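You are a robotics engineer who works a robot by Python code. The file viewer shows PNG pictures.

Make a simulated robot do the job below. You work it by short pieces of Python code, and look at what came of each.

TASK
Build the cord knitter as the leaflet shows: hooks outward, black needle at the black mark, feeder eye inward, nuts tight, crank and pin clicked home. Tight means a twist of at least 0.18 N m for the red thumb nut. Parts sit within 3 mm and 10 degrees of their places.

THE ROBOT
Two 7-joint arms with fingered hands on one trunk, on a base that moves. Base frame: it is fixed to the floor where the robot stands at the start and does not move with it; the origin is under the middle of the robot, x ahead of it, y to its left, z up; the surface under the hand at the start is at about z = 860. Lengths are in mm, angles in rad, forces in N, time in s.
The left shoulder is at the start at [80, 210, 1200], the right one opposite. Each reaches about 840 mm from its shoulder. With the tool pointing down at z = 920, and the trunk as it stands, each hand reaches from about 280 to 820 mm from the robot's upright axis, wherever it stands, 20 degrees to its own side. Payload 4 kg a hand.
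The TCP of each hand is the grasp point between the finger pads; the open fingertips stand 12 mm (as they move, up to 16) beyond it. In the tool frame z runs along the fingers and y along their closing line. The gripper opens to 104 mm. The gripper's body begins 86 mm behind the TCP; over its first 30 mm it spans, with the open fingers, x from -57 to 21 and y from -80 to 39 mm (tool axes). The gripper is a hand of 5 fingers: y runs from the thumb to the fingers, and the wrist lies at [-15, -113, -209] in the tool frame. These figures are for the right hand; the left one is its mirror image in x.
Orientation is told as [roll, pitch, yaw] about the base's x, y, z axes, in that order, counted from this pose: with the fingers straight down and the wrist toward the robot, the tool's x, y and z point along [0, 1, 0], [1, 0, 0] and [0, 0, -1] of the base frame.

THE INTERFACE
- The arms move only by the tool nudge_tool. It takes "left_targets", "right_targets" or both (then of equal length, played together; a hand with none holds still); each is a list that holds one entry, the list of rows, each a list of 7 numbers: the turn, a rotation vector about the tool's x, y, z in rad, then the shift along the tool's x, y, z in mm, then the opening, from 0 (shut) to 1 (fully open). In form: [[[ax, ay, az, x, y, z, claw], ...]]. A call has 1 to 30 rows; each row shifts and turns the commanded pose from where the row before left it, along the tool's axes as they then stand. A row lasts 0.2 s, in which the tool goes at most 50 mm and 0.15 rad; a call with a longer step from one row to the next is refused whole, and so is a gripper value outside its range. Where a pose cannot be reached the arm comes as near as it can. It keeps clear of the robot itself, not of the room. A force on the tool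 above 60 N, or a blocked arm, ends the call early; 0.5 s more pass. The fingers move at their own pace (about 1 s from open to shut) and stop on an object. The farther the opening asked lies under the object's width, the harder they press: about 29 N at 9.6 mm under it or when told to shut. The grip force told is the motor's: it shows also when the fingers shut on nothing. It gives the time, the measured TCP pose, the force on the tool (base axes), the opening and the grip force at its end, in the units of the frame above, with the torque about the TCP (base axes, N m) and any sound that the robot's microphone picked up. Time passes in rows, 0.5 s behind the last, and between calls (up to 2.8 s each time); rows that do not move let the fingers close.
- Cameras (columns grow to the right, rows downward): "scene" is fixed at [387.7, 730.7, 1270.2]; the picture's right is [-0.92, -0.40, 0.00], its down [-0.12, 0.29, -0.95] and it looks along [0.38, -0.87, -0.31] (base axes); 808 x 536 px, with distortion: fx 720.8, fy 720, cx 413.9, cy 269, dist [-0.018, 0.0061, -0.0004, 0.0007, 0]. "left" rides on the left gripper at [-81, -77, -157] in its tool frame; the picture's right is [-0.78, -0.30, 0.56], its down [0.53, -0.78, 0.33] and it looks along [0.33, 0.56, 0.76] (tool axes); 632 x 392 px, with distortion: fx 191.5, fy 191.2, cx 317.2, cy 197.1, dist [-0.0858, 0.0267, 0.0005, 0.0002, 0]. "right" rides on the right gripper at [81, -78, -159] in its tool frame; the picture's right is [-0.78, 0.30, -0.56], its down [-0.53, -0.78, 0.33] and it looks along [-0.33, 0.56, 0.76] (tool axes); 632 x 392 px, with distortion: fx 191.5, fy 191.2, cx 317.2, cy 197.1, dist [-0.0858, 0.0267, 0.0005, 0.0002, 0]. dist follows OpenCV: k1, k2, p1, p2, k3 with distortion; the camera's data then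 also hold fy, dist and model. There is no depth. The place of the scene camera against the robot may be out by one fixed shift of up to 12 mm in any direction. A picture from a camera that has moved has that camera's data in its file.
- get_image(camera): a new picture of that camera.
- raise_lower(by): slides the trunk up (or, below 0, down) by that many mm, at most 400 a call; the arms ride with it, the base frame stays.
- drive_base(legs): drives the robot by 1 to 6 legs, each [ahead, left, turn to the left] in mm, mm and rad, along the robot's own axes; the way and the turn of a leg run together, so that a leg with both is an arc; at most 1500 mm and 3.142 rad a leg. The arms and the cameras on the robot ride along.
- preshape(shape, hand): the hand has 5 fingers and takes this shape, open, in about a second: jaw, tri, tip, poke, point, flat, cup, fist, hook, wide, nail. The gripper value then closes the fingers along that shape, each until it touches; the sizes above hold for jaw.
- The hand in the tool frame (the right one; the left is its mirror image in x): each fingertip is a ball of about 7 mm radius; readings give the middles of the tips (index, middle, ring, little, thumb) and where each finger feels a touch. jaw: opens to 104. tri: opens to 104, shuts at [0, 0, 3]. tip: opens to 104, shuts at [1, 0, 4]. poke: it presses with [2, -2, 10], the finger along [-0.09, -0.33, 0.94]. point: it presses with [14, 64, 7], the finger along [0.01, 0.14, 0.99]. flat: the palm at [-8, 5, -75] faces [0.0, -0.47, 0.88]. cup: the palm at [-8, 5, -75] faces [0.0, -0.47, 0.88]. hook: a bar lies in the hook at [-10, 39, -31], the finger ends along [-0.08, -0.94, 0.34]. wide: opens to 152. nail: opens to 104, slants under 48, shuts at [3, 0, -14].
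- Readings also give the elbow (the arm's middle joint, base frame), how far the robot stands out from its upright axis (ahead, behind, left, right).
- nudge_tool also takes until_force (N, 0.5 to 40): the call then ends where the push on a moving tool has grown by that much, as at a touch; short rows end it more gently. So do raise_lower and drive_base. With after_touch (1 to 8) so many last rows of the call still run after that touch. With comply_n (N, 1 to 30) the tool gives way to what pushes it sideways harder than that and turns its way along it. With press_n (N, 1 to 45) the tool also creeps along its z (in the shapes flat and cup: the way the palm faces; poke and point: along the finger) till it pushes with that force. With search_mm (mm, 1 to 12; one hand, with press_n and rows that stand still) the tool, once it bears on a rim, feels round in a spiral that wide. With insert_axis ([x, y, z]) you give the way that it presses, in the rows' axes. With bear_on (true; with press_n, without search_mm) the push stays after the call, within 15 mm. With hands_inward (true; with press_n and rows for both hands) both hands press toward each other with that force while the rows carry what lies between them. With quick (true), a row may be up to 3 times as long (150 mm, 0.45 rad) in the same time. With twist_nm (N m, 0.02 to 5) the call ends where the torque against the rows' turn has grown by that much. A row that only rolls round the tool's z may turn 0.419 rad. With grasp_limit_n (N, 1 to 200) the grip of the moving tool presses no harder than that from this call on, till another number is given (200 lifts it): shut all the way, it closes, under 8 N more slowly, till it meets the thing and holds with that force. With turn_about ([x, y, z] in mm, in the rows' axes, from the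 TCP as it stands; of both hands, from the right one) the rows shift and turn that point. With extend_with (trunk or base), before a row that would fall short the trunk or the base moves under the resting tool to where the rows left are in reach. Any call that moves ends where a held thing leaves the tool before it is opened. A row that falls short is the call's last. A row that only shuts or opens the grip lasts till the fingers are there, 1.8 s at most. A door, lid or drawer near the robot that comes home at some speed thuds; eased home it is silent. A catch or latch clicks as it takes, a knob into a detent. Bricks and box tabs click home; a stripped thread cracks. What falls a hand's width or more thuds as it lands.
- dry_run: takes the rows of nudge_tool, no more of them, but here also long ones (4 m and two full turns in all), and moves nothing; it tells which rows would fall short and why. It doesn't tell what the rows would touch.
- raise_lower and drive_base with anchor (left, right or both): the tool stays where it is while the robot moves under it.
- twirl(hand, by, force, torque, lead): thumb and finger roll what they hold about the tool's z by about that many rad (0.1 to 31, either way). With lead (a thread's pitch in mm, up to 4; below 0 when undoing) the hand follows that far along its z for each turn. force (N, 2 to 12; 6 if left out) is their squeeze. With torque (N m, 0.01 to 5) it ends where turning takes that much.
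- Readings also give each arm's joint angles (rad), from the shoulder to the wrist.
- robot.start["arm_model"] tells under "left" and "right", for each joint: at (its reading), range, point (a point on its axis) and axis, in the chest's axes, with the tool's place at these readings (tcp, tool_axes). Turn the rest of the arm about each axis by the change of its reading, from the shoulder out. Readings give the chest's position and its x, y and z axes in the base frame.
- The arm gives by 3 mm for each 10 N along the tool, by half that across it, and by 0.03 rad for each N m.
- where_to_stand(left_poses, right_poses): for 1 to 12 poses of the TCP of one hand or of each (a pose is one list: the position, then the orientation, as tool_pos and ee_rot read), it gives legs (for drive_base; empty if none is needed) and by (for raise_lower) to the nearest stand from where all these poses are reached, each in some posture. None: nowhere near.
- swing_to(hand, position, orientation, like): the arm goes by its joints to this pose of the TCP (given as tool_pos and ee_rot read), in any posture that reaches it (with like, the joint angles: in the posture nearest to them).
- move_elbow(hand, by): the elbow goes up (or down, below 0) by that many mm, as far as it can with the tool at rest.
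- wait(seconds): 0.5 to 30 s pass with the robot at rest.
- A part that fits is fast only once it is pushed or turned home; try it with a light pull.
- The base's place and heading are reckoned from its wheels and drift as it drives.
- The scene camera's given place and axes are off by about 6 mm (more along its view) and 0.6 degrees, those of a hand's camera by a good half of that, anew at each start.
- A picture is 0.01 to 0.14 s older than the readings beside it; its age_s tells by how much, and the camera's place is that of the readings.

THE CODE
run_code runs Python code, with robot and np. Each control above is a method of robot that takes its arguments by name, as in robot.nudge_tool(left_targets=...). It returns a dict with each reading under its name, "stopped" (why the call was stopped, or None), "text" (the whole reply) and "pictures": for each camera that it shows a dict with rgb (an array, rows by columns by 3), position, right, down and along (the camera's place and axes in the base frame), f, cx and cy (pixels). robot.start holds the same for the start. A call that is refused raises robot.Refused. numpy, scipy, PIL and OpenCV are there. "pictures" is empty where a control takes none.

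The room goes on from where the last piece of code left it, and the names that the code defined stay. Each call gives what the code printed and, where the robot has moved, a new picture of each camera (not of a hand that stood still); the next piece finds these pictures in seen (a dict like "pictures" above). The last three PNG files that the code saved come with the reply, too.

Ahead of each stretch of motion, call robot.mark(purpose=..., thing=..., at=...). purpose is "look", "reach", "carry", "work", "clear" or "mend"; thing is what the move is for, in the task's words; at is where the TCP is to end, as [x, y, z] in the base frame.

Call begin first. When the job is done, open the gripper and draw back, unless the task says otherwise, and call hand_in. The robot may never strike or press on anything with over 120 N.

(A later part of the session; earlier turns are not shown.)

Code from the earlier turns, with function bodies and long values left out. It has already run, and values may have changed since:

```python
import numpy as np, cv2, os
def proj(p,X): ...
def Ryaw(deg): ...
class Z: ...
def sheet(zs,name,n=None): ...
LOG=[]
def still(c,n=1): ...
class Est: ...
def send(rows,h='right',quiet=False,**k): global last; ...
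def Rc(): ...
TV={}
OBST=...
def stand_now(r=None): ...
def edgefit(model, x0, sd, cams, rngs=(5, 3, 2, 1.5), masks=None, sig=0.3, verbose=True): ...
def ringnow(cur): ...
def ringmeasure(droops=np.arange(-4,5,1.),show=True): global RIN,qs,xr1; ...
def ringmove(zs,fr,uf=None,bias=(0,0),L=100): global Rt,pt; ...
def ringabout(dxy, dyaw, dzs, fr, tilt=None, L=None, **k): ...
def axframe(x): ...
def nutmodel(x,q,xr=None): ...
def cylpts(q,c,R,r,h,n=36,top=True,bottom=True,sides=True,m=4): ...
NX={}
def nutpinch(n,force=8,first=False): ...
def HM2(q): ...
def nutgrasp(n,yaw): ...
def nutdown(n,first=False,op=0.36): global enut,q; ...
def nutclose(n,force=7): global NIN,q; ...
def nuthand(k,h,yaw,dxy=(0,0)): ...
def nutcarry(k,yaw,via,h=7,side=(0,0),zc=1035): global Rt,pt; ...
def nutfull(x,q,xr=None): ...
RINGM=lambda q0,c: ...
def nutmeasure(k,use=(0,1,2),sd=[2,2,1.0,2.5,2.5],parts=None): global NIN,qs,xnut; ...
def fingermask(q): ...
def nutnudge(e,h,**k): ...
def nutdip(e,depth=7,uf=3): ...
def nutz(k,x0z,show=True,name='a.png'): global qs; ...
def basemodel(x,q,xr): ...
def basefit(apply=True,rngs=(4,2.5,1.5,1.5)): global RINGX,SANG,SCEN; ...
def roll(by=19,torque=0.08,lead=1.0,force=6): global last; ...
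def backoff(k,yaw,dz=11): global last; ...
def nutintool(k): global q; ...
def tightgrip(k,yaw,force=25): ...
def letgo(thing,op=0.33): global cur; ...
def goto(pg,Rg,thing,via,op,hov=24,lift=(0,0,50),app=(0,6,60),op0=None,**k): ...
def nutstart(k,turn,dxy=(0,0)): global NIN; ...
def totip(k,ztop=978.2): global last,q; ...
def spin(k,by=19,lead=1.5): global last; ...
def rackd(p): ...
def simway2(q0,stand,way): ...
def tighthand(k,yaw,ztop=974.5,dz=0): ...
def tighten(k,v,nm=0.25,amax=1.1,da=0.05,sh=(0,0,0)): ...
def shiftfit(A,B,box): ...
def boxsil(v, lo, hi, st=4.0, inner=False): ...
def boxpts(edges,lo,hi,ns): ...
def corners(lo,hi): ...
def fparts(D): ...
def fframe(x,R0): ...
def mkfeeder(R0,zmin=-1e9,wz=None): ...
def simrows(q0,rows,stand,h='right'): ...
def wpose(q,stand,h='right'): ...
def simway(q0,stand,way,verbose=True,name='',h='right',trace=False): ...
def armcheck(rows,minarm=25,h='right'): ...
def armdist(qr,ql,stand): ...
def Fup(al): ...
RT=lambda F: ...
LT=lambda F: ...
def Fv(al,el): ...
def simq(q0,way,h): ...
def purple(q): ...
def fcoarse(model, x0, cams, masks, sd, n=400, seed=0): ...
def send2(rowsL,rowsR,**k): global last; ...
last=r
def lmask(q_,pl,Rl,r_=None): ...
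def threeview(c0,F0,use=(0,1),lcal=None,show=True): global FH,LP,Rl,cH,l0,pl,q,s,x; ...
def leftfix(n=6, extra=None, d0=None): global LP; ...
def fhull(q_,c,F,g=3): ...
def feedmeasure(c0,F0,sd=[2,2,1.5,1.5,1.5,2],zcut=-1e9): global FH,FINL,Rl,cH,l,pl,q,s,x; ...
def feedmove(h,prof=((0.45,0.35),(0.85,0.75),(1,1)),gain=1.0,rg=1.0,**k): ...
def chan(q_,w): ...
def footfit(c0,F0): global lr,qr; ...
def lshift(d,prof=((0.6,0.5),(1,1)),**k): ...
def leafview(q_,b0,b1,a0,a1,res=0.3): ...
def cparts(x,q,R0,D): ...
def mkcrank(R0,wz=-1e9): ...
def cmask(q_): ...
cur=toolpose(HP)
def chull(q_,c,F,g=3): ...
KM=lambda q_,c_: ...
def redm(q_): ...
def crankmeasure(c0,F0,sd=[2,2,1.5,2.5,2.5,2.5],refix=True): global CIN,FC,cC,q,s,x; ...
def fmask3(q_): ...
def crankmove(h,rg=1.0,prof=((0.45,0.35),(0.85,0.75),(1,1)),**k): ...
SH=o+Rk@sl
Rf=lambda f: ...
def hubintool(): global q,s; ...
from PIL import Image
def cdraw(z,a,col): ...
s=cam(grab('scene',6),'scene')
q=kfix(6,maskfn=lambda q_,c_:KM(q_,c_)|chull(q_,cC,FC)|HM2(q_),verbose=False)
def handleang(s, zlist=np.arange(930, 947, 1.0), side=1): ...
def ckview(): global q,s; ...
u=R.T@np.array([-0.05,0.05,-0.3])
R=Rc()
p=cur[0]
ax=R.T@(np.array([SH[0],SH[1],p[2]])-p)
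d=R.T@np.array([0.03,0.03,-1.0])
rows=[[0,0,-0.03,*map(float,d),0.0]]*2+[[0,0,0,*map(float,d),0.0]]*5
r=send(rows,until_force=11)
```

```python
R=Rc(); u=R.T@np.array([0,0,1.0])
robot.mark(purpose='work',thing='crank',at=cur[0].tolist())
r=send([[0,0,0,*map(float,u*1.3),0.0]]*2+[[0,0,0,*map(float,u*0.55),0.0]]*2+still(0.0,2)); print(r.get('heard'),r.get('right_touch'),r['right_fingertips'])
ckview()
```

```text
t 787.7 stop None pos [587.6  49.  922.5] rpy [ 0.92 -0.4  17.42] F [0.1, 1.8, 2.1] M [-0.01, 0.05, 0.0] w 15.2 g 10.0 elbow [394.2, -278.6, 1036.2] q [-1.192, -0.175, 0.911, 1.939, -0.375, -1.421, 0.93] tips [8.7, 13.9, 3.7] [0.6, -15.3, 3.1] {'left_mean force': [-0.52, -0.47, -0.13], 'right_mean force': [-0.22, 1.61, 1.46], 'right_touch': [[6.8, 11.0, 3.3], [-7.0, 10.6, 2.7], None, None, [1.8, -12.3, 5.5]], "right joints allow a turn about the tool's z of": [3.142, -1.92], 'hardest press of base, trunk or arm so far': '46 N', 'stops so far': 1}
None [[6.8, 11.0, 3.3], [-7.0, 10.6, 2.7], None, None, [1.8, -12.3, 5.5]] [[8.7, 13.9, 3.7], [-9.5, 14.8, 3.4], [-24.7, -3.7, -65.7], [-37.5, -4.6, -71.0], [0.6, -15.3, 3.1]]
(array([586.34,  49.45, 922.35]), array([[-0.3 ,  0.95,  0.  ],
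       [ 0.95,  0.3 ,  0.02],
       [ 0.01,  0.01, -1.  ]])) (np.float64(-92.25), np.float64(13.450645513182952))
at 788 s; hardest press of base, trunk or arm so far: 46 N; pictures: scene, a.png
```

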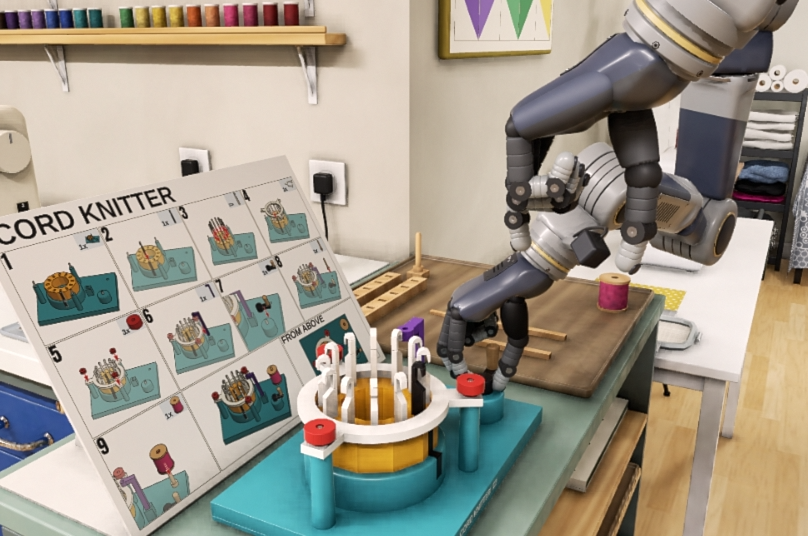

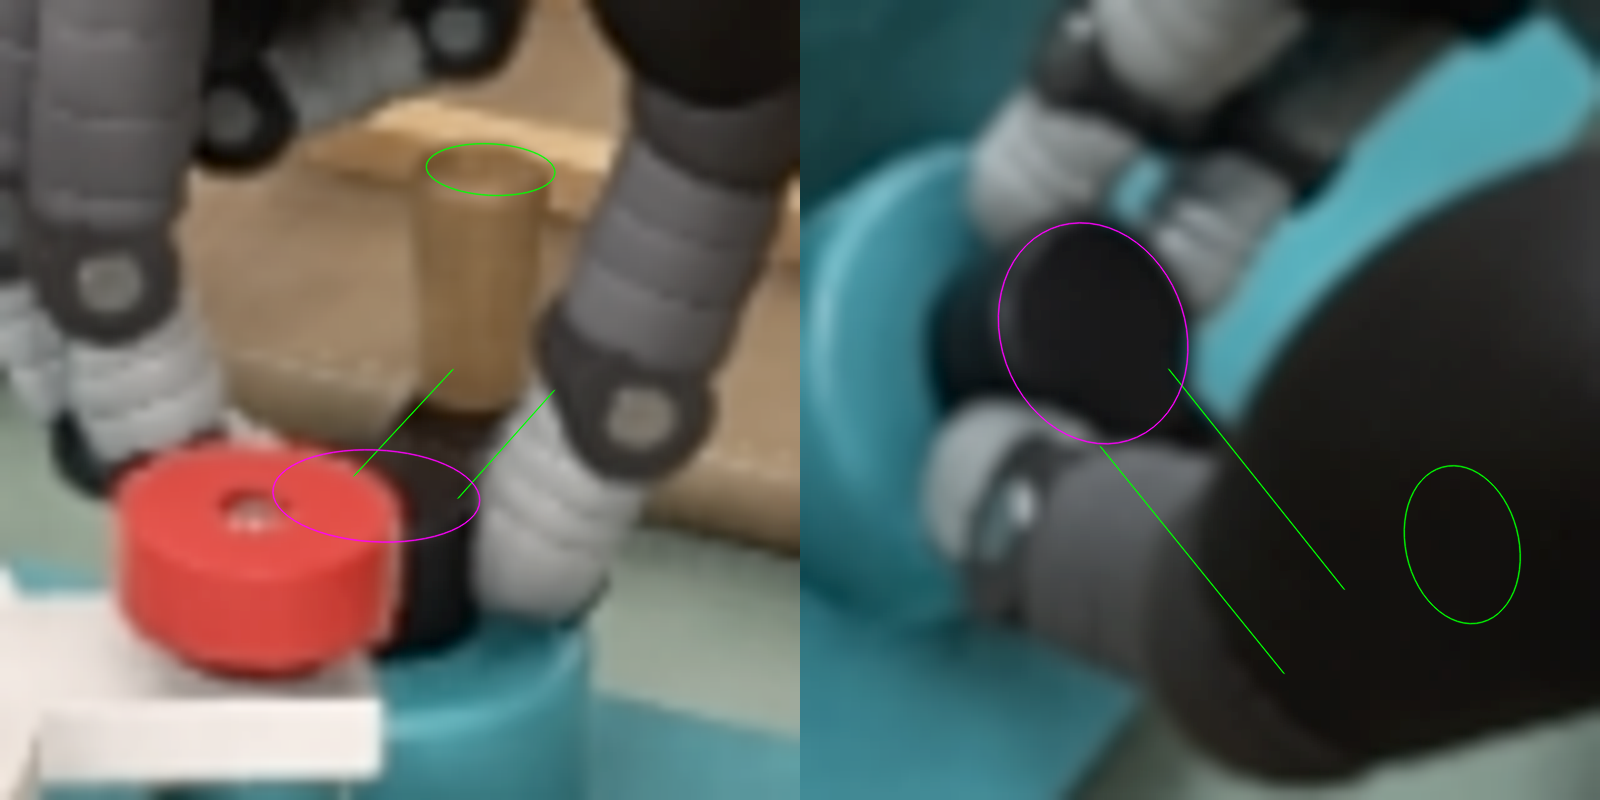

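```python
r=send([[0,0,0,*map(float,u*0.75),0.0]]*2+still(0.0,2)); print(r.get('heard'),r.get('right_touch'),r['right_fingertips'])
ckview()
```

```text
t 788.6 stop None pos [587.6  48.9 922.6] rpy [ 0.92 -0.4  17.42] F [-0.1, 1.8, -1.4] M [0.02, 0.03, 0.03] w 15.2 g 9.8 elbow [397.6, -277.8, 1036.5] q [-1.192, -0.178, 0.908, 1.941, -0.372, -1.421, 0.932] tips [8.7, 13.9, 3.7] [0.6, -15.3, 3.1] {'left_mean force': [0.17, -0.15, 0.29], 'right_mean force': [-0.23, 3.21, -1.09], 'right_touch': [[6.0, 10.9, 3.9], [-6.2, 10.8, 3.1], None, None, [1.0, -11.9, 2.9]], "right joints allow a turn about the tool's z of": [3.142, -1.92], 'hardest press of base, trunk or arm so far': '46 N', 'stops so far': 1}
None [[6.0, 10.9, 3.9], [-6.2, 10.8, 3.1], None, None, [1.0, -11.9, 2.9]] [[8.7, 13.9, 3.7], [-9.5, 14.8, 3.4], [-24.7, -3.7, -65.7], [-37.5, -4.6, -71.0], [0.6, -15.3, 3.1]]
(array([586.32,  49.35, 922.48]), array([[-0.3 ,  0.95,  0.  ],
       [ 0.95,  0.3 ,  0.02],
       [ 0.01,  0.01, -1.  ]])) (np.float64(-92.25), np.float64(13.604326817748401))
at 789 s; hardest press of base, trunk or arm so far: 46 N; pictures: scene, a.png
```

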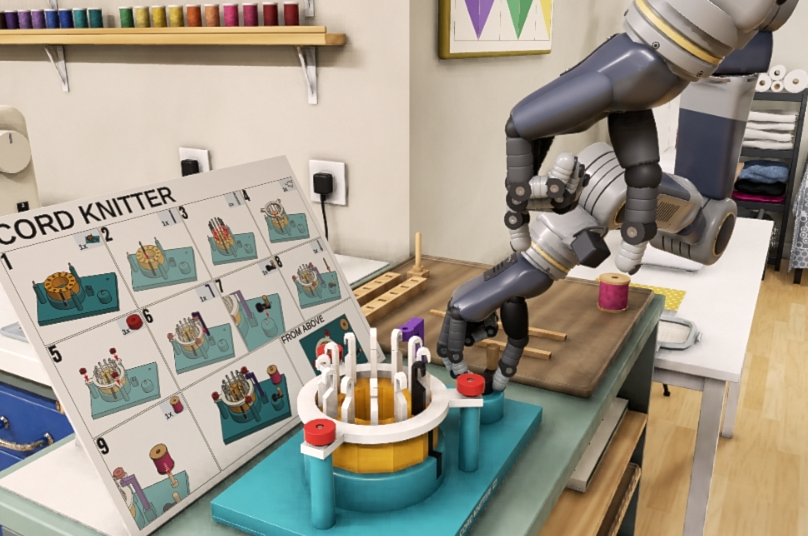

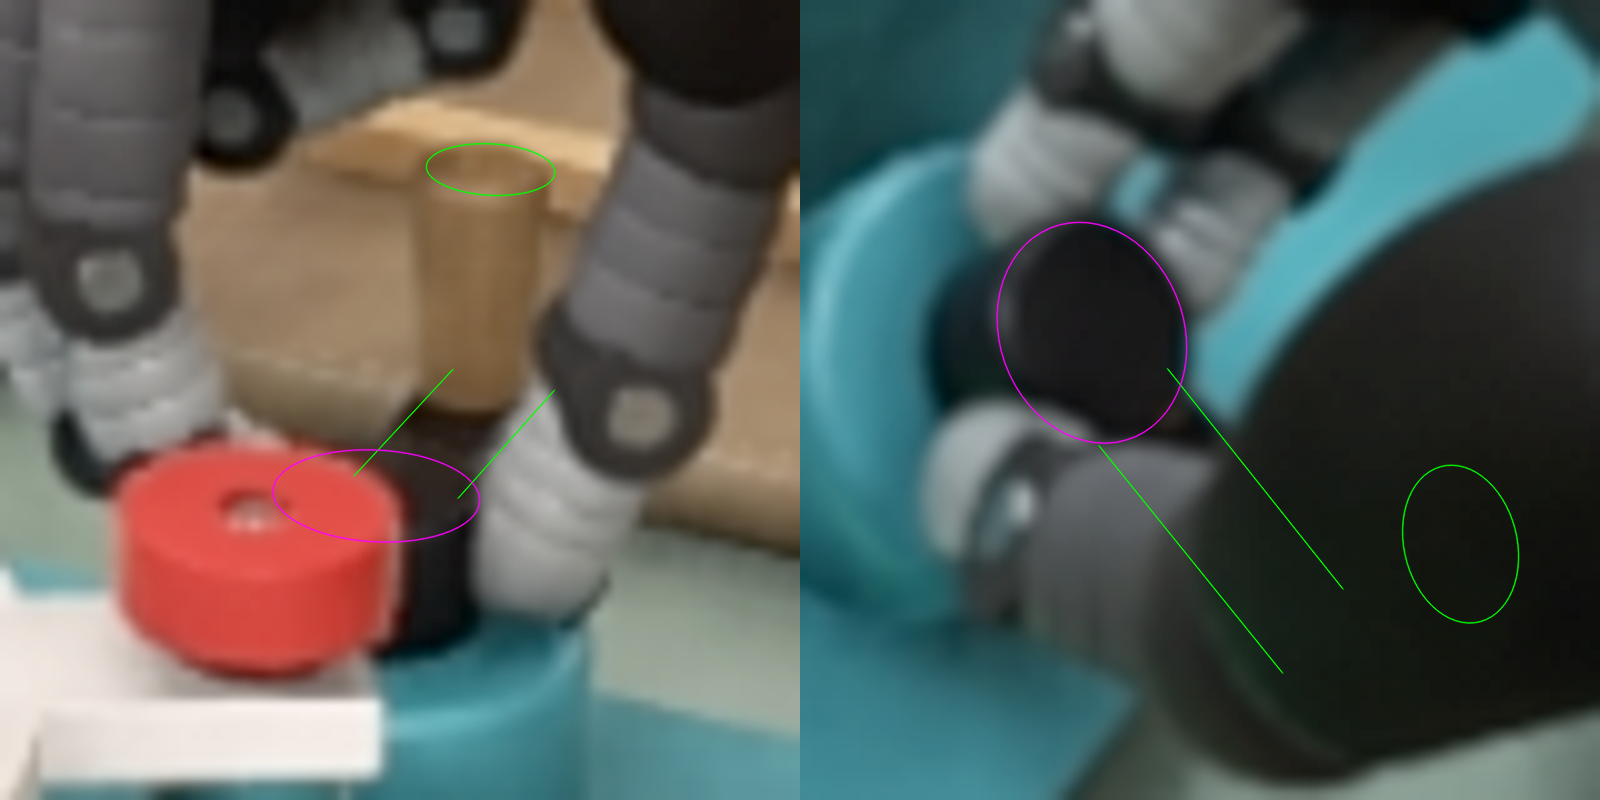

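```python
zs=[]
P0=np.array([836.5,-400.5,915.])
for k in ['ckh','ckd','nut2h','nut2d','F5p','F5h']:
    v=TV[k]; d=np.linalg.norm(v['position']-P0); print(k,v['position'],d)
    z=Z(v,P0,40,7,1.1); z.dot([836.5,-400.5,952.],(0,255,0)); zs.append(z)
sheet(zs,'a.png',3)
z=Z(s,P0,40,14,1.1); z.dot([836.5,-400.5,952.],(0,255,0)); Image.fromarray(z.im).save('b.png')
Image.fromarray(leafview(q,0,130,90,200,0.12)).save('c.png')
print(OBST)
```

```text
ckh [ 883.54 -264.28 1070.81] 212.24147724832594
ckd [ 884.14 -266.29 1038.8 ] 188.70140664019917
nut2h [ 820.48 -249.57 1059.68] 209.68524243500892
nut2d [ 823.29 -251.55 1036.86] 192.900288356492
F5p [ 717.62 -376.43 1099.94] 221.16529160848256
F5h [ 716.81 -374.8  1125.41] 243.4326407116536
{'spool': (array([ 498., -381.,  869.]), array([ 498., -381.,  905.]), 27), 'pin': (array([ 836.5, -400. ,  869. ]), array([ 836.5, -400. ,  948. ]), 8), 'needles': (array([650.1 , 189.17, 900.  ]), array([650.1 , 189.17, 975.  ]), 62)}
at 789 s; hardest press of base, trunk or arm so far: 46 N; pictures: a.png, b.png, c.png
```

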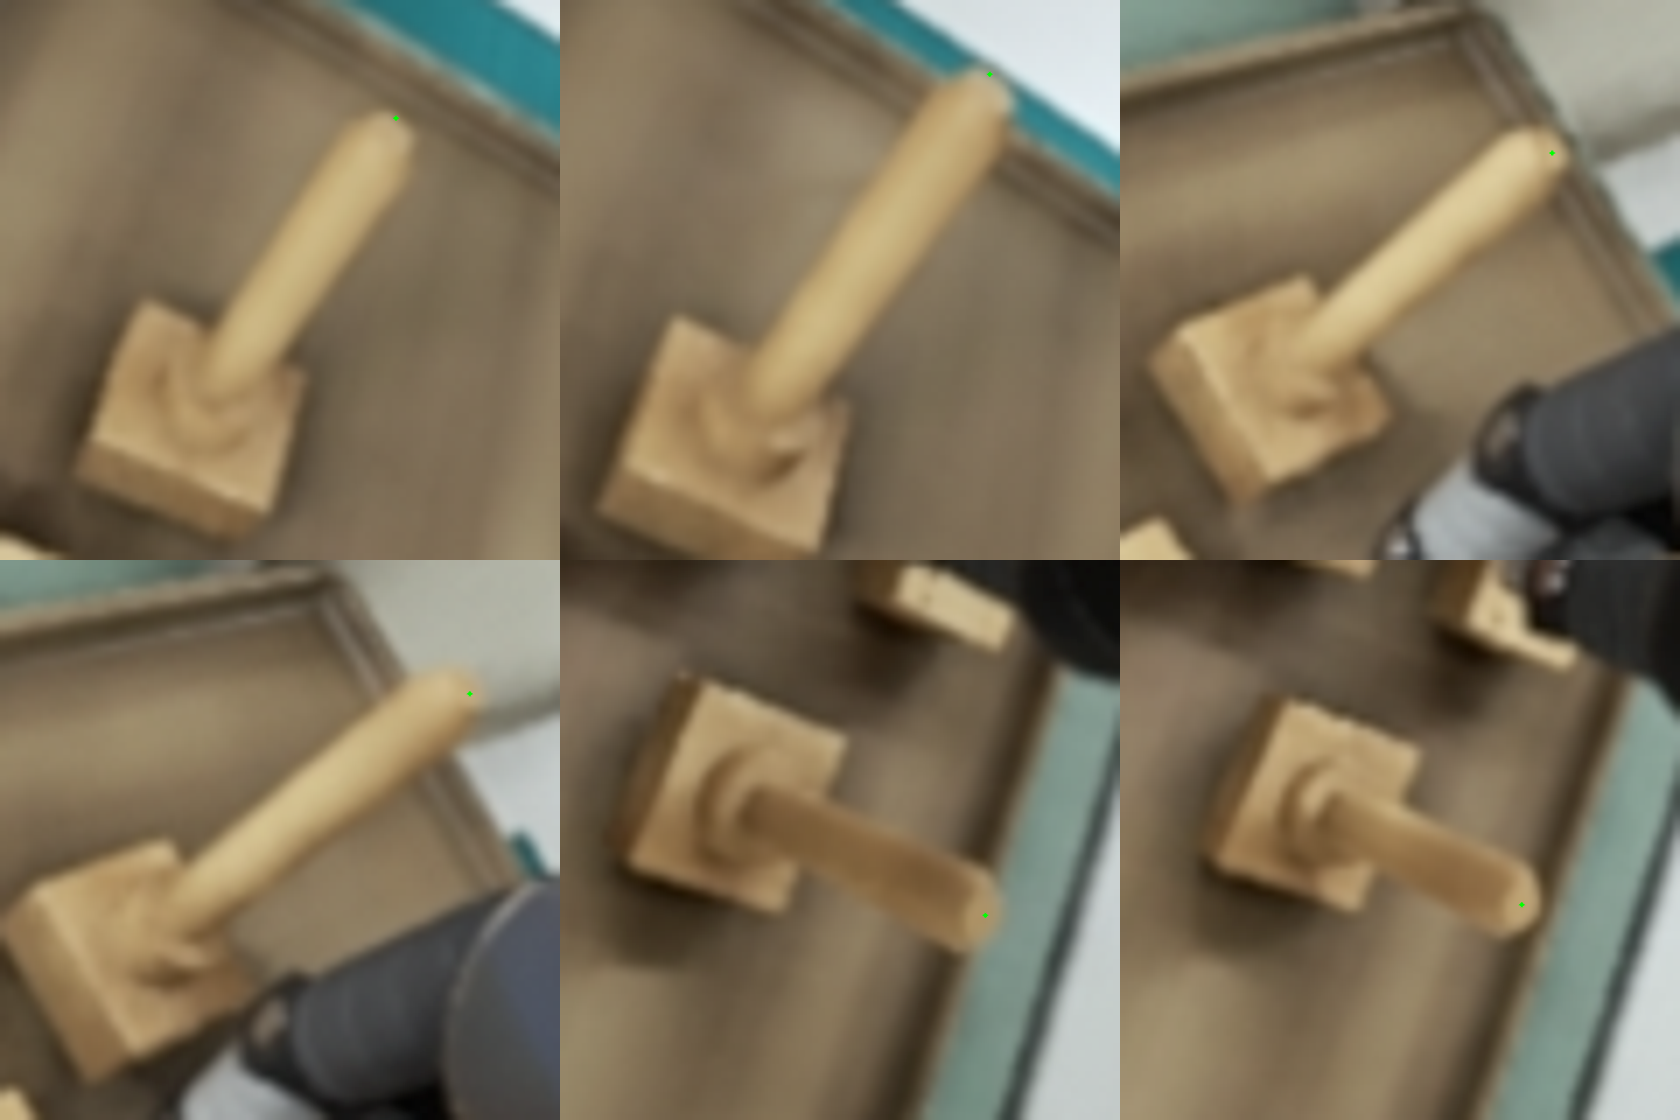

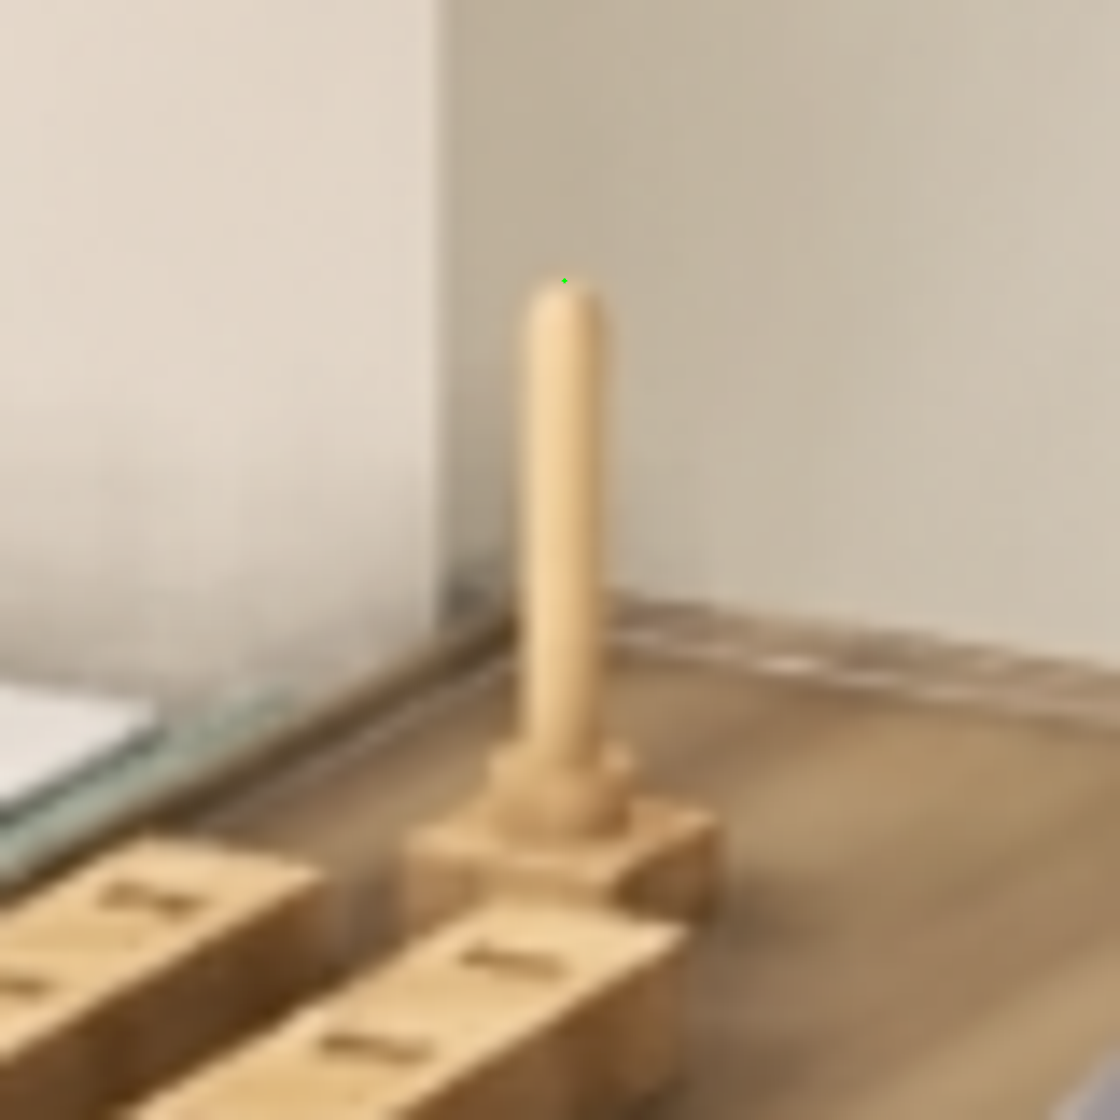

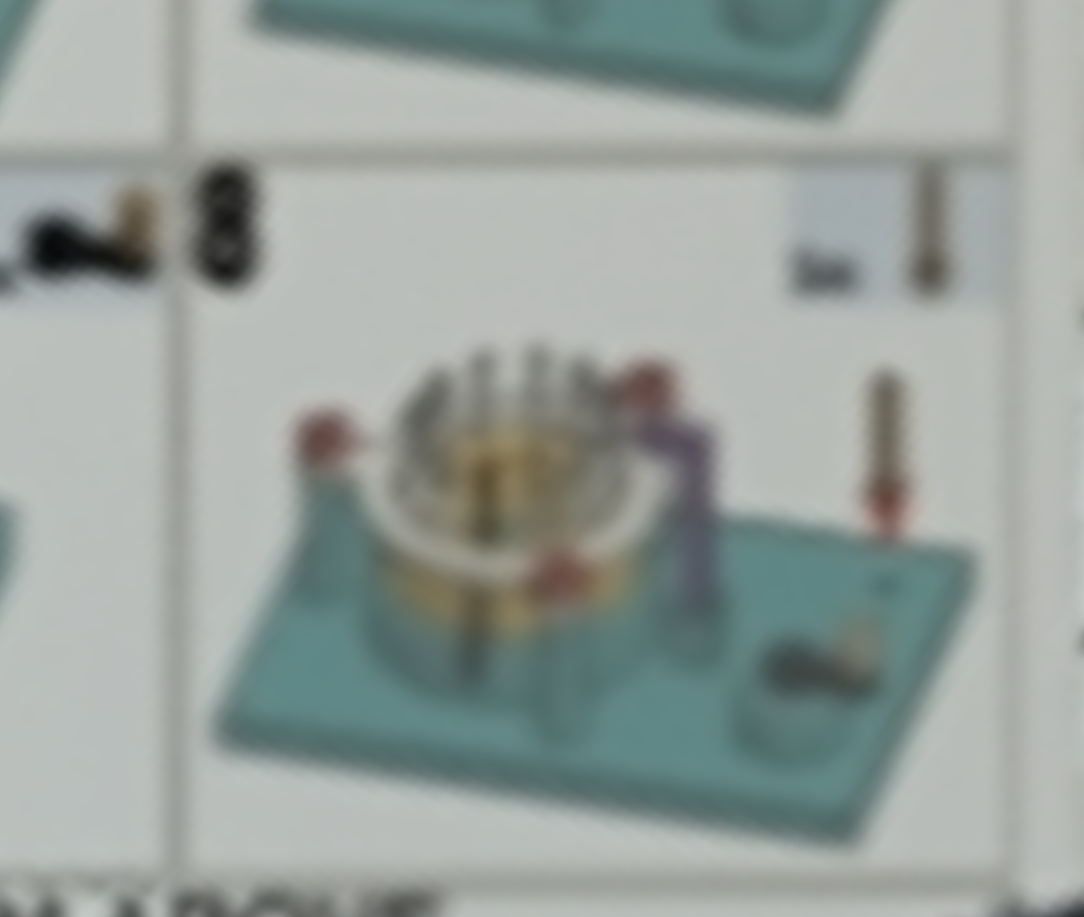

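```python
PD=dict(r=5.0,L=58.0,rc=9.0,hc=8.0,rp=4.0,hp=12.0,Lt=61.0)
def mkpin(peg=False,zmax=1e9,zmin=-1e9,keys=()):
    def model(x,q,xr=None):
        D=dict(PD); D.update(dict(zip(keys,x[5:]))); c,R=axframe(x); z=R[:,2]
        v=R.T@(q['position']-c); el=np.arctan2(v[2],np.hypot(v[0],v[1])); a0=np.arctan2(v[1],v[0]); P=[];T=[]
        def sides(r,z0,z1,m):
            da=np.arccos(min(r/np.hypot(v[0],v[1]),1)); zz=np.linspace(z0,z1,m)
            for s_ in(1,-1): P.append(np.c_[np.full(m,r*np.cos(a0+s_*da)),np.full(m,r*np.sin(a0+s_*da)),zz]); T.append(np.tile([0,0,1.*s_],(m,1)))
        def arc(r,z_,t): P.append(np.c_[r*np.cos(t),r*np.sin(t),np.full(len(t),z_)]); T.append(np.c_[-np.sin(t),np.cos(t),0*t])
        sides(D['r'],max(12,zmin),min(D['L']-2,zmax),16)
        arc(D['rc'],-D['hc'],a0+np.radians(np.linspace(-80,80,12)))
        sides(D['rc'],-D['hc']+1,-1,3)
        arc(D['rc'],0,a0+np.radians(np.r_[np.linspace(92,130,3),np.linspace(230,268,3)]))
        if peg: arc(D['rp'],-D['hc']-D['hp'],a0+np.radians(np.linspace(-80,80,8))); sides(D['rp'],-D['hc']-D['hp']+0.5,-D['hc']-D['hp']+3,2)
        return c+np.vstack(P)@R.T,np.vstack(T)@R.T
    return model
def drawpin(z,x,col=(0,255,0),peg=False):
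    c,R=axframe(x); a=R[:,2]
    z.circ(c,PD['rc'],col,R).circ(c-PD['hc']*a,PD['rc'],col,R).circ(c+PD['L']*a,PD['r'],col,R).dot(c+PD['Lt']*a,col)
    if peg: z.circ(c-(PD['hc']+PD['hp'])*a,PD['rp'],col,R)
    return z
V=[TV[k] for k in ['ckh','ckd','nut2h','nut2d','F5p','F5h']]+[s]
keys=('r','rc','hc'); m_=mkpin(keys=keys)
x=edgefit(m_,[836.3,-400.3,890,0,0,5,9,8],[2,2,3,3,3,1,1,3],V,rngs=(3,2,1.5,1.5))
PX=x[:5].copy(); PD.update(dict(zip(keys,x[5:])))
zs=[]
for v in V[:5]+[s]:
    z=Z(v,P0,40,7,1.1); z.dot(mkpin()(PX,v)[0],(0,0,255),1); drawpin(z,PX); zs.append(z)
sheet(zs,'a.png',3)
```

```text
fit [ 836.98 -400.54  891.      0.05   -0.26    5.46    8.79   10.67] bloom [-0.07 -0.35 -0.03 -0.02  0.13  0.06  0.43] med res [(0.71, 41), (0.14, 26), (0.23, 34), (0.16, 34), (0.13, 30), (0.14, 36), (0.13, 53)]
at 789 s; hardest press of base, trunk or arm so far: 46 N; pictures: a.png
```

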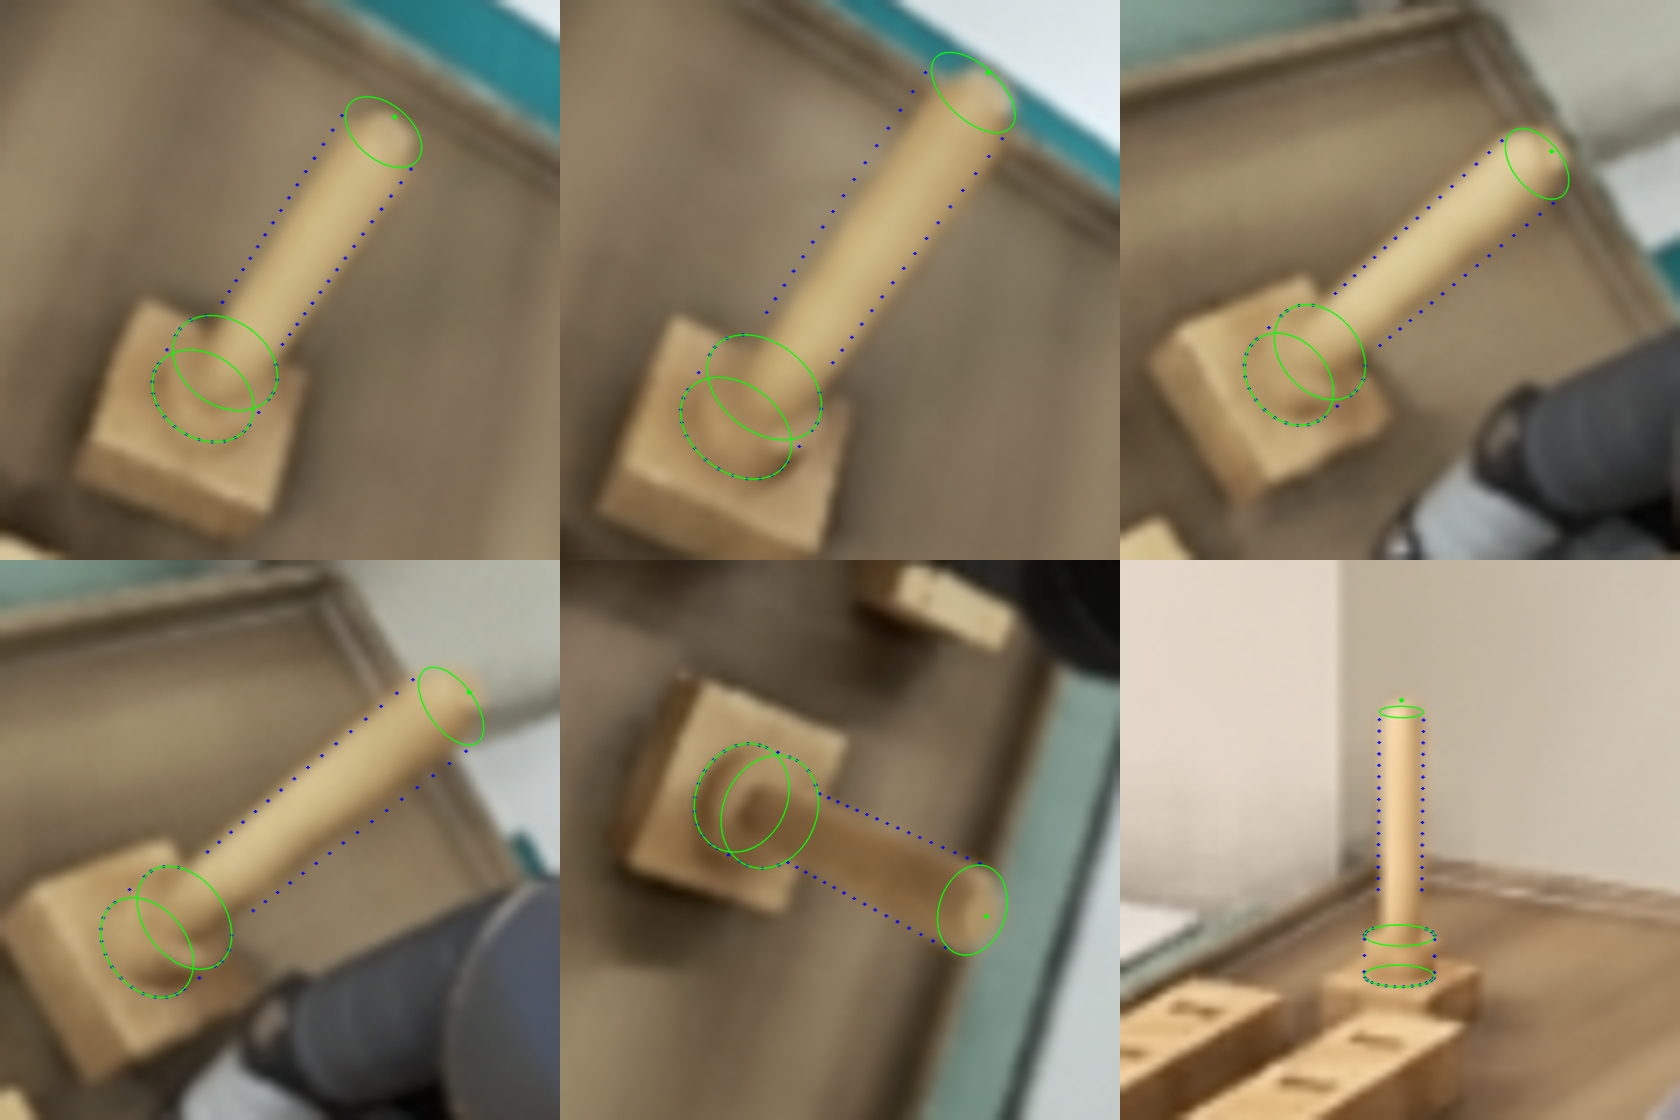

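```python
for i,(rows,k,r) in enumerate(LOG):
    if isinstance(r,dict) and r.get('right_tool_pos') and r['right_tool_pos'][2]<900 and r['t']>400 and r['right_tool_pos'][1]<-150:
        print(i,r['t'],len(rows),rows[-1][6] if len(rows[-1])==7 else None,k,r['right_shape'],r['right_tool_pos'],np.degrees(r['right_ee_rot']).round(0),'w',r['right_gripper_width'],'g',r['right_grasp_force'],r['right_fingertips'][0],r['right_fingertips'][4],r.get('right_touch'),r['stopped'],r.get('heard'))
print(NX)
```

```text
Traceback (most recent call last):
  File "code300", line 1, in <module>
    for i,(rows,k,r) in enumerate(LOG):
          ^^^^^^^^^^
ValueError: too many values to unpack (expected 3)
at 789 s; hardest press of base, trunk or arm so far: 46 N; pictures: none, as the robot has not moved
```

```python
for i,e_ in enumerate(LOG):
    if len(e_)!=3: continue
    rows,k,r=e_
    if isinstance(r,dict) and r.get('right_tool_pos') and r['right_tool_pos'][2]<900 and r['t']>400 and r['right_tool_pos'][1]<-150:
        print(i,r['t'],len(rows),rows[-1][6] if len(rows[-1])==7 else None,k,r['right_shape'],r['right_tool_pos'],np.degrees(r['right_ee_rot']).round(0),'w',r['right_gripper_width'],'g',r['right_grasp_force'],r['right_fingertips'][0],r['right_fingertips'][4],r.get('right_touch'),r['stopped'],r.get('heard'))
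print(NX)
```

```text
145 406.7 4 0.36 {} tri [749.4, -395.1, 879.8] [ 0.  0. 40.] w 37.9 g 0.1 [8.7, 25.5, 4.0] [0.1, -26.9, 2.8] None None None
146 408.0 1 0.0 {'grasp_limit_n': 7} tri [749.4, -395.1, 879.9] [ 0.  0. 40.] w 17.8 g 5.1 [8.4, 15.0, 4.0] [-0.3, -18.5, 2.5] [[8.6, 10.1, 3.8], [-4.4, 9.6, 4.0], None, None, [0.4, -13.4, 2.9]] None None
159 586.5 6 0.28 {'until_force': 3} tri [784.0, -353.8, 877.6] [ -0.   0. -65.] w 30.5 g 0.0 [9.3, 22.2, 4.2] [0.1, -23.9, 2.7] [None, None, None, None, [4.3, -25.2, 12.1]] None None
160 587.8 2 0.0 {'grasp_limit_n': 7} tri [784.4, -354.3, 879.5] [ -0.   0. -65.] w 23.3 g 4.8 [8.0, 19.6, 3.9] [0.0, -16.9, 3.2] [[5.8, 14.0, 4.4], [-5.4, 12.1, 3.3], None, None, [1.2, -10.9, 3.4]] None None
161 588.9 3 0.0 {'grasp_limit_n': 7} tri [784.1, -352.6, 886.7] [ -0.   0. -65.] w 22.8 g 5.2 [9.0, 18.7, 4.4] [-0.1, -16.7, 1.6] [[6.2, 14.3, 3.7], [-5.1, 13.1, 4.1], None, None, [1.0, -10.8, 2.1]] None None
187 721.1 6 0.26 {'until_force': 2} tri [618.9, -366.3, 877.6] [  0.  -0. -98.] w 27.7 g 0.0 [9.2, 21.1, 4.3] [-0.1, -21.5, 3.3] None None None
188 723.4 3 0.0 {'grasp_limit_n': 12} tri [618.6, -369.2, 877.6] [  0.  -0. -98.] w 12.8 g 11.5 [9.3, 13.0, 4.2] [-0.3, -8.1, 1.9] [[9.0, 7.8, 2.7], [-9.2, 8.1, 3.0], None, None, [0.6, -4.0, 1.3]] None None
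200 751.2 6 0.28 {'until_force': 3} tri [786.4, -311.6, 881.2] [  -0.    0. -110.] w 28.4 g 0.0 [9.2, 22.1, 4.0] [0.3, -22.6, 2.9] None None None
201 752.3 2 0.0 {'grasp_limit_n': 18} tri [786.4, -311.6, 881.2] [  -0.    0. -110.] w 15.4 g 12.7 [9.1, 15.3, 4.5] [0.4, -16.5, 2.1] [[7.6, 11.4, 3.0], [-6.1, 11.8, 2.9], None, None, [0.1, -10.5, 3.8]] None None
{'nut1': array([ 717.64, -160.35,  880.64,   -0.  ,   -0.  ,   12.61,   11.83,    2.96]), 'nut2': array([ 785.6 , -350.98,  880.97,    0.  ,   -0.  ,   12.73,    9.16,    2.87]), 'nut3': array([ 749.03, -394.38,  880.6 ,   -0.  ,   -0.  ,   12.6 ,   12.46,    2.89])}
at 789 s; hardest press of base, trunk or arm so far: 46 N; pictures: none, as the robot has not moved
```

```python
for i,e_ in enumerate(LOG):
    if len(e_)!=3: continue
    rows,k,r=e_
    if 138<=i<=145 or (i>145 and r['right_shape']=='tip' and r['right_grasp_force']>1):
        print(i,r['t'],len(rows),rows[-1][6] if len(rows[-1])==7 else None,k,r['right_shape'],r['right_tool_pos'],np.degrees(r['right_ee_rot']).round(0),'w',r['right_gripper_width'],'g',r['right_grasp_force'],r['right_fingertips'][0],r['right_fingertips'][4],r.get('right_touch'),r['stopped'],r.get('heard'))
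```

```text
138 307.9 3 0.3 {} tip [723.8, 141.8, 976.9] [ 0. -0. 43.] w 32.2 g 0.0 [-0.1, 23.7, 3.9] [0.3, -25.0, 2.7] None None None
139 391.6 9 0.8 {} tip [723.9, 141.3, 984.0] [ 0. -0. 66.] w 85.0 g 0.1 [0.3, 47.9, 3.7] [0.2, -50.1, 2.1] None None None
140 393.9 4 0.33 {} tri [723.3, 141.0, 972.2] [-0.  0. 80.] w 40.3 g 0.0 [8.5, 24.6, 3.6] [1.2, -30.4, 3.2] None None None
141 396.0 4 0.0 {'grasp_limit_n': 25} tri [722.2, 142.2, 973.1] [ 0.  0. 80.] w 15.7 g 17.8 [8.0, 13.5, 4.1] [0.5, -18.5, 2.3] [[6.2, 10.0, 3.4], [-7.1, 8.5, 3.1], None, None, [-0.9, -14.3, 2.9]] None None
142 400.5 22 0.0 {'twist_nm': 0.25, 'turn_about': [-0.5, -0.8, 0.0]} tri [722.1, 142.5, 973.2] [ 0.  0. 48.] w 13.5 g 24.8 [9.8, 10.8, 3.1] [0.2, -17.1, 1.8] [[8.0, 7.7, 2.2], [-5.7, 9.6, 4.1], None, None, [1.5, -13.6, 2.0]] stopped in row 12 (right hand): the torque grew by the amount asked; the commanded pose is now the measured one None
143 402.0 1 0.33 {} tri [722.6, 142.1, 973.4] [ 0.  0. 47.] w 34.9 g 0.0 [8.9, 23.9, 4.7] [0.3, -24.8, 2.7] None None None
144 405.6 16 0.37 {} tri [745.1, -394.5, 904.5] [ 0.  0. 40.] w 38.1 g 0.0 [9.2, 25.9, 3.9] [0.1, -26.9, 2.8] None None None
145 406.7 4 0.36 {} tri [749.4, -395.1, 879.8] [ 0.  0. 40.] w 37.9 g 0.1 [8.7, 25.5, 4.0] [0.1, -26.9, 2.8] None None None
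at 789 s; hardest press of base, trunk or arm so far: 46 N; pictures: none, as the robot has not moved
```

```python
for i,e_ in enumerate(LOG):
    if len(e_)!=3: continue
    rows,k,r=e_
    if 120<=i<=138:
        print(i,r['t'],len(rows),rows[-1][6] if len(rows[-1])==7 else None,k,r['right_shape'],r['right_tool_pos'],np.degrees(r['right_ee_rot']).round(0),'w',r['right_gripper_width'],'g',r['right_grasp_force'],r['right_fingertips'][0],r['right_fingertips'][4],r.get('right_touch'),r['stopped'],r.get('heard'))
```

```text
120 259.0 14 0.0 {} tri [721.2, 144.6, 1028.1] [ 8. -0. 56.] w 14.0 g 21.8 [8.3, 13.1, 3.4] [0.5, -17.9, 3.1] [[8.2, 9.7, 4.3], [-9.0, 8.9, 3.5], None, None, [1.0, -12.9, 3.3]] None None
121 261.2 8 0.0 {'until_force': 2.5} tri [721.3, 146.4, 983.3] [10. -1. 56.] w 14.1 g 22.1 [8.3, 13.1, 3.4] [0.5, -17.9, 3.1] [[8.7, 9.5, 3.5], [-8.8, 8.9, 3.7], None, None, [-0.8, -12.9, 2.6]] None None
122 263.0 6 0.0 {'until_force': 2.5} tri [723.6, 146.5, 980.3] [10. -1. 56.] w 13.8 g 22.2 [9.1, 13.4, 3.7] [0.5, -17.9, 3.1] [[9.0, 9.3, 4.4], [-9.0, 9.3, 2.9], None, None, [0.5, -13.5, 2.6]] stopped in row 6 (right hand): the force on the tool changed by as much as was asked; the commanded pose now lies on the row's line, as far along as the tool got None
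123 263.8 3 0.0 {} tri [722.6, 146.1, 981.9] [11. -1. 55.] w 13.8 g 21.9 [9.1, 13.4, 3.7] [0.5, -17.9, 3.1] [[8.8, 9.9, 3.6], [-8.4, 9.1, 4.6], None, None, [0.2, -13.4, 2.9]] None None
124 265.3 5 0.0 {'until_force': 2.5} tri [723.5, 147.1, 978.2] [11. -1. 54.] w 13.8 g 22.0 [9.1, 13.4, 3.7] [0.5, -17.9, 3.1] [[9.5, 8.5, 4.8], [-9.1, 9.3, 4.5], None, None, [0.0, -13.2, 3.2]] None None
125 266.4 4 0.0 {'until_force': 3} tri [723.2, 145.3, 972.4] [11. -1. 54.] w 13.8 g 21.5 [9.1, 13.4, 3.7] [0.5, -17.9, 3.1] [[9.7, 9.4, 3.5], [-9.1, 8.7, 4.2], None, None, [-0.2, -12.4, 2.9]] None None
126 268.2 5 0.0 {'until_force': 3} tri [723.5, 145.1, 960.3] [11. -1. 54.] w 13.8 g 22.1 [9.1, 13.4, 3.7] [0.2, -17.4, 3.1] [[9.3, 8.9, 3.9], [-9.5, 8.7, 3.9], None, None, [-0.2, -12.6, 3.2]] stopped in row 5 (right hand): the force on the tool changed by as much as was asked; the commanded pose now lies on the row's line, as far along as the tool got None
127 269.7 1 0.33 {} tri [723.4, 145.3, 960.2] [11. -1. 54.] w 32.9 g 0.0 [9.3, 25.4, 5.3] [-0.2, -25.1, 2.7] None None None
128 272.8 13 0.85 {} tri [752.9, -221.9, 923.7] [-0. -0. 30.] w 88.7 g 0.1 [9.8, 51.1, 4.4] [-0.1, -52.1, 3.2] None None None
129 275.4 6 0.35 {} tip [754.2, -219.4, 879.7] [-0. -0. 30.] w 35.9 g 0.1 [-0.7, 24.1, 4.2] [-0.3, -26.4, 3.0] None None None
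130 277.5 2 0.0 {'grasp_limit_n': 8} tip [753.9, -222.1, 880.8] [-0. -0. 30.] w 0.0 g 7.7 [1.8, 1.5, 3.4] [0.1, -8.1, 3.2] None None None
131 288.8 6 0.8 {'grasp_limit_n': 12} tip [717.3, -165.3, 928.7] [ 0. -0. 60.] w 83.5 g 0.0 [0.6, 46.7, 4.7] [-0.4, -46.1, 2.5] None None None
132 295.1 6 0.36 {} tri [719.0, -160.0, 881.0] [ 0. -0. 60.] w 37.4 g 0.0 [9.6, 24.7, 3.3] [-0.7, -26.3, 2.8] None None None
133 296.4 1 0.0 {'grasp_limit_n': 7} tri [718.8, -160.0, 881.4] [ 0. -0. 60.] w 19.1 g 4.2 [8.4, 15.3, 4.0] [-0.5, -20.0, 3.3] [[6.4, 8.8, 3.2], [-5.2, 9.4, 3.6], None, None, [1.4, -13.6, 2.8]] None None
134 299.3 12 0.0 {} tri [724.6, 145.9, 991.4] [ 0.  0. 88.] w 17.6 g 7.2 [8.5, 15.1, 3.5] [0.2, -19.2, 2.6] [[6.7, 9.7, 3.6], [-6.4, 9.2, 3.0], None, None, [1.1, -13.3, 2.6]] None None
135 300.1 3 0.0 {} tri [725.0, 142.9, 991.4] [ 0. -0. 88.] w 17.6 g 6.7 [8.5, 15.1, 3.5] [0.2, -19.2, 2.6] [[7.2, 9.7, 3.7], [-6.5, 8.6, 3.0], None, None, [0.9, -13.0, 3.2]] None None
136 302.1 5 0.0 {'until_force': 3} tri [724.9, 144.2, 982.1] [ 0. -0. 88.] w 17.5 g 7.0 [8.5, 15.1, 3.5] [1.6, -18.8, 3.0] [[7.2, 10.9, 4.4], [-5.1, 8.4, 3.8], None, None, [1.3, -12.5, 2.7]] stopped in row 5 (right hand): the force on the tool changed by as much as was asked; the commanded pose now lies on the row's line, as far along as the tool got None
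137 303.6 5 0.0 {'press_n': 3, 'turn_about': [0.5922429377669315, -0.4211616447138796, 0.0], 'twist_nm': 0.12} tri [723.5, 143.0, 978.8] [ 0. -0. 43.] w 15.5 g 7.1 [9.1, 15.0, 5.5] [-1.3, -18.5, 2.5] [[7.8, 11.6, 4.3], [-6.2, 10.6, 4.3], None, None, [0.5, -12.2, 2.9]] None None
138 307.9 3 0.3 {} tip [723.8, 141.8, 976.9] [ 0. -0. 43.] w 32.2 g 0.0 [-0.1, 23.7, 3.9] [0.3, -25.0, 2.7] None None None
at 789 s; hardest press of base, trunk or arm so far: 46 N; pictures: none, as the robot has not moved
```

```python
q0=np.array(last['right_joint angles']); st=stand_now()
OB0=dict(OBST)
for yp in(0,10,20,35):
    print('yaw',yp)
    a=simway(q0,st,[((586,49,965),Ryaw(17)),((680,-130,995),Ryaw(yp)),((837,-400,975),Ryaw(yp)),((837,-400,933),Ryaw(yp))],name='to pin')
    b=simway(a,st,[((837,-400,965),Ryaw(yp)),((730,-150,985),Ryaw(20)),((706,26,965),Ryaw(20)),((706,26,935),Ryaw(20))],name='to hole')
    print('arms',armdist(b,np.array(last['left_joint angles']),st))
    o=OBST.pop('spool')
    for ys in(-60,-30,0,20,50,80):
        c=simway(b,st,[((700,20,985),Ryaw(20)),((600,-200,985),Ryaw((20+ys)/2)),((500,-381,960),Ryaw(ys)),((500,-381,900),Ryaw(ys))],name='spool %d'%ys)
    OBST['spool']=o
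    if yp==0: pass
print(proj(s,[[706,25.7,z] for z in(882,900,930,955)]))
```

```text
yaw 0
to pin       n 15 err 0.0 clear 76 table    lim 0.26 elbow [ 423. -427. 1128.] q [-0.95 -0.83  1.79  1.34  0.81 -0.93 -0.01]
to hole      n 13 err 0.0 clear 78 spool    lim 0.12 elbow [ 482. -289. 1063.] q [-1.74 -0.45  1.67  1.76  0.02 -1.31  0.77]
arms 218.63148642867975
spool -60    n 15 err 0.0 clear 90 table    lim 0.02 elbow [ 156. -373. 1202.] q [ 0.27 -1.06  0.45  2.18 -0.28 -1.12  1.6 ]
spool -30    n 15 err 0.0 clear 91 table    lim 0.01 elbow [ 114. -272. 1196.] q [ 0.67 -1.04  0.59  2.13  0.26 -0.61  0.44]
spool 0      n 15 err 0.0 clear 93 table    lim 0.01 elbow [ 118. -294. 1199.] q [ 0.58 -1.06  0.8   2.01  1.13 -0.65 -0.66]
spool 20     n 15 err 0.0 clear 95 table    lim 0.01 elbow [ 132. -323. 1194.] q [ 0.45 -1.05  0.93  1.91  1.43 -0.85 -1.11]
spool 50     n 15 err 0.0 clear 97 table    lim 0.01 elbow [ 167. -379. 1192.] q [ 0.2  -1.05  1.07  1.76  1.61 -1.14 -1.54]
spool 80     n 15 err 0.0 clear 99 table    lim 0.01 elbow [ 215. -426. 1192.] q [-0.06 -1.06  1.16  1.64  1.65 -1.39 -1.86]
yaw 10
to pin       n 15 err 0.0 clear 78 table    lim 0.18 elbow [ 427. -443. 1146.] q [-0.95 -0.91  1.73  1.28  1.04 -0.89 -0.26]
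to hole      n 13 err 0.0 clear 81 spool    lim 0.13 elbow [ 491. -295. 1069.] q [-1.74 -0.49  1.63  1.76  0.04 -1.31  0.81]
arms 218.63222360394633
spool -60    n 15 err 0.0 clear 97 table    lim 0.01 elbow [ 156. -373. 1202.] q [ 0.27 -1.06  0.45  2.18 -0.28 -1.12  1.6 ]
spool -30    n 15 err 0.0 clear 99 table    lim 0.01 elbow [ 114. -272. 1196.] q [ 0.67 -1.04  0.59  2.13  0.26 -0.61  0.44]
spool 0      n 15 err 0.0 clear 101 table    lim 0.01 elbow [ 118. -294. 1199.] q [ 0.58 -1.06  0.8   2.01  1.13 -0.65 -0.66]
spool 20     n 15 err 0.0 clear 103 table    lim 0.01 elbow [ 132. -323. 1194.] q [ 0.45 -1.05  0.93  1.91  1.43 -0.85 -1.11]
spool 50     n 15 err 0.0 clear 105 table    lim 0.01 elbow [ 167. -379. 1192.] q [ 0.2  -1.05  1.07  1.76  1.61 -1.14 -1.54]
spool 80     n 15 err 0.0 clear 108 table    lim 0.01 elbow [ 215. -426. 1192.] q [-0.06 -1.06  1.16  1.64  1.65 -1.39 -1.86]
yaw 20
to pin       n 15 err 0.0 clear 79 table    lim 0.12 elbow [ 435. -452. 1160.] q [-0.97 -0.96  1.71  1.2   1.27 -0.89 -0.53]
to hole      n 13 err 0.0 clear 85 spool    lim 0.13 elbow [ 500. -300. 1074.] q [-1.73 -0.53  1.6   1.76  0.06 -1.31  0.84]
arms 218.63274956256515
spool -60    n 15 err 0.0 clear 103 table    lim 0.01 elbow [ 156. -373. 1202.] q [ 0.27 -1.06  0.45  2.18 -0.28 -1.12  1.6 ]
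spool -30    n 15 err 0.0 clear 106 table    lim 0.01 elbow [ 114. -272. 1196.] q [ 0.67 -1.04  0.59  2.13  0.26 -0.61  0.44]
spool 0      n 15 err 0.0 clear 109 table    lim 0.01 elbow [ 118. -294. 1199.] q [ 0.58 -1.06  0.8   2.01  1.13 -0.65 -0.66]
spool 20     n 15 err 0.0 clear 111 table    lim 0.01 elbow [ 132. -323. 1194.] q [ 0.45 -1.05  0.93  1.91  1.43 -0.85 -1.11]
spool 50     n 15 err 0.0 clear 114 table    lim 0.01 elbow [ 167. -379. 1192.] q [ 0.2  -1.05  1.07  1.76  1.61 -1.14 -1.54]
spool 80     n 15 err 0.0 clear 115 table    lim 0.01 elbow [ 215. -426. 1192.] q [-0.06 -1.06  1.16  1.64  1.65 -1.39 -1.86]
yaw 35
to pin       n 15 err 0.0 clear 81 table    lim 0.07 elbow [ 454. -456. 1174.] q [-1.03 -1.02  1.73  1.05  1.52 -0.99 -0.93]
to hole      n 13 err 0.0 clear 91 spool    lim 0.09 elbow [ 510. -305. 1081.] q [-1.73 -0.57  1.56  1.76  0.09 -1.3   0.89]
arms 218.63301445920501
spool -60    n 15 err 0.0 clear 112 table    lim 0.01 elbow [ 156. -373. 1202.] q [ 0.27 -1.06  0.45  2.18 -0.28 -1.12  1.6 ]
spool -30    n 15 err 0.0 clear 115 table    lim 0.01 elbow [ 114. -272. 1196.] q [ 0.67 -1.04  0.59  2.13  0.26 -0.61  0.44]
spool 0      n 15 err 0.0 clear 115 table    lim 0.01 elbow [ 118. -294. 1199.] q [ 0.58 -1.06  0.8   2.01  1.13 -0.65 -0.66]
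spool 20     n 15 err 0.0 clear 115 table    lim 0.01 elbow [ 132. -323. 1194.] q [ 0.45 -1.05  0.93  1.91  1.43 -0.85 -1.11]
spool 50     n 15 err 0.0 clear 115 table    lim 0.01 elbow [ 167. -379. 1192.] q [ 0.2  -1.05  1.07  1.76  1.61 -1.14 -1.54]
spool 80     n 15 err 0.0 clear 115 table    lim 0.01 elbow [ 215. -426. 1192.] q [-0.06 -1.06  1.16  1.64  1.65 -1.39 -1.86]
[[389.47 385.9 ]
 [389.33 371.98]
 [389.11 348.35]
 [388.92 328.26]]
at 789 s; hardest press of base, trunk or arm so far: 46 N; pictures: none, as the robot has not moved
```

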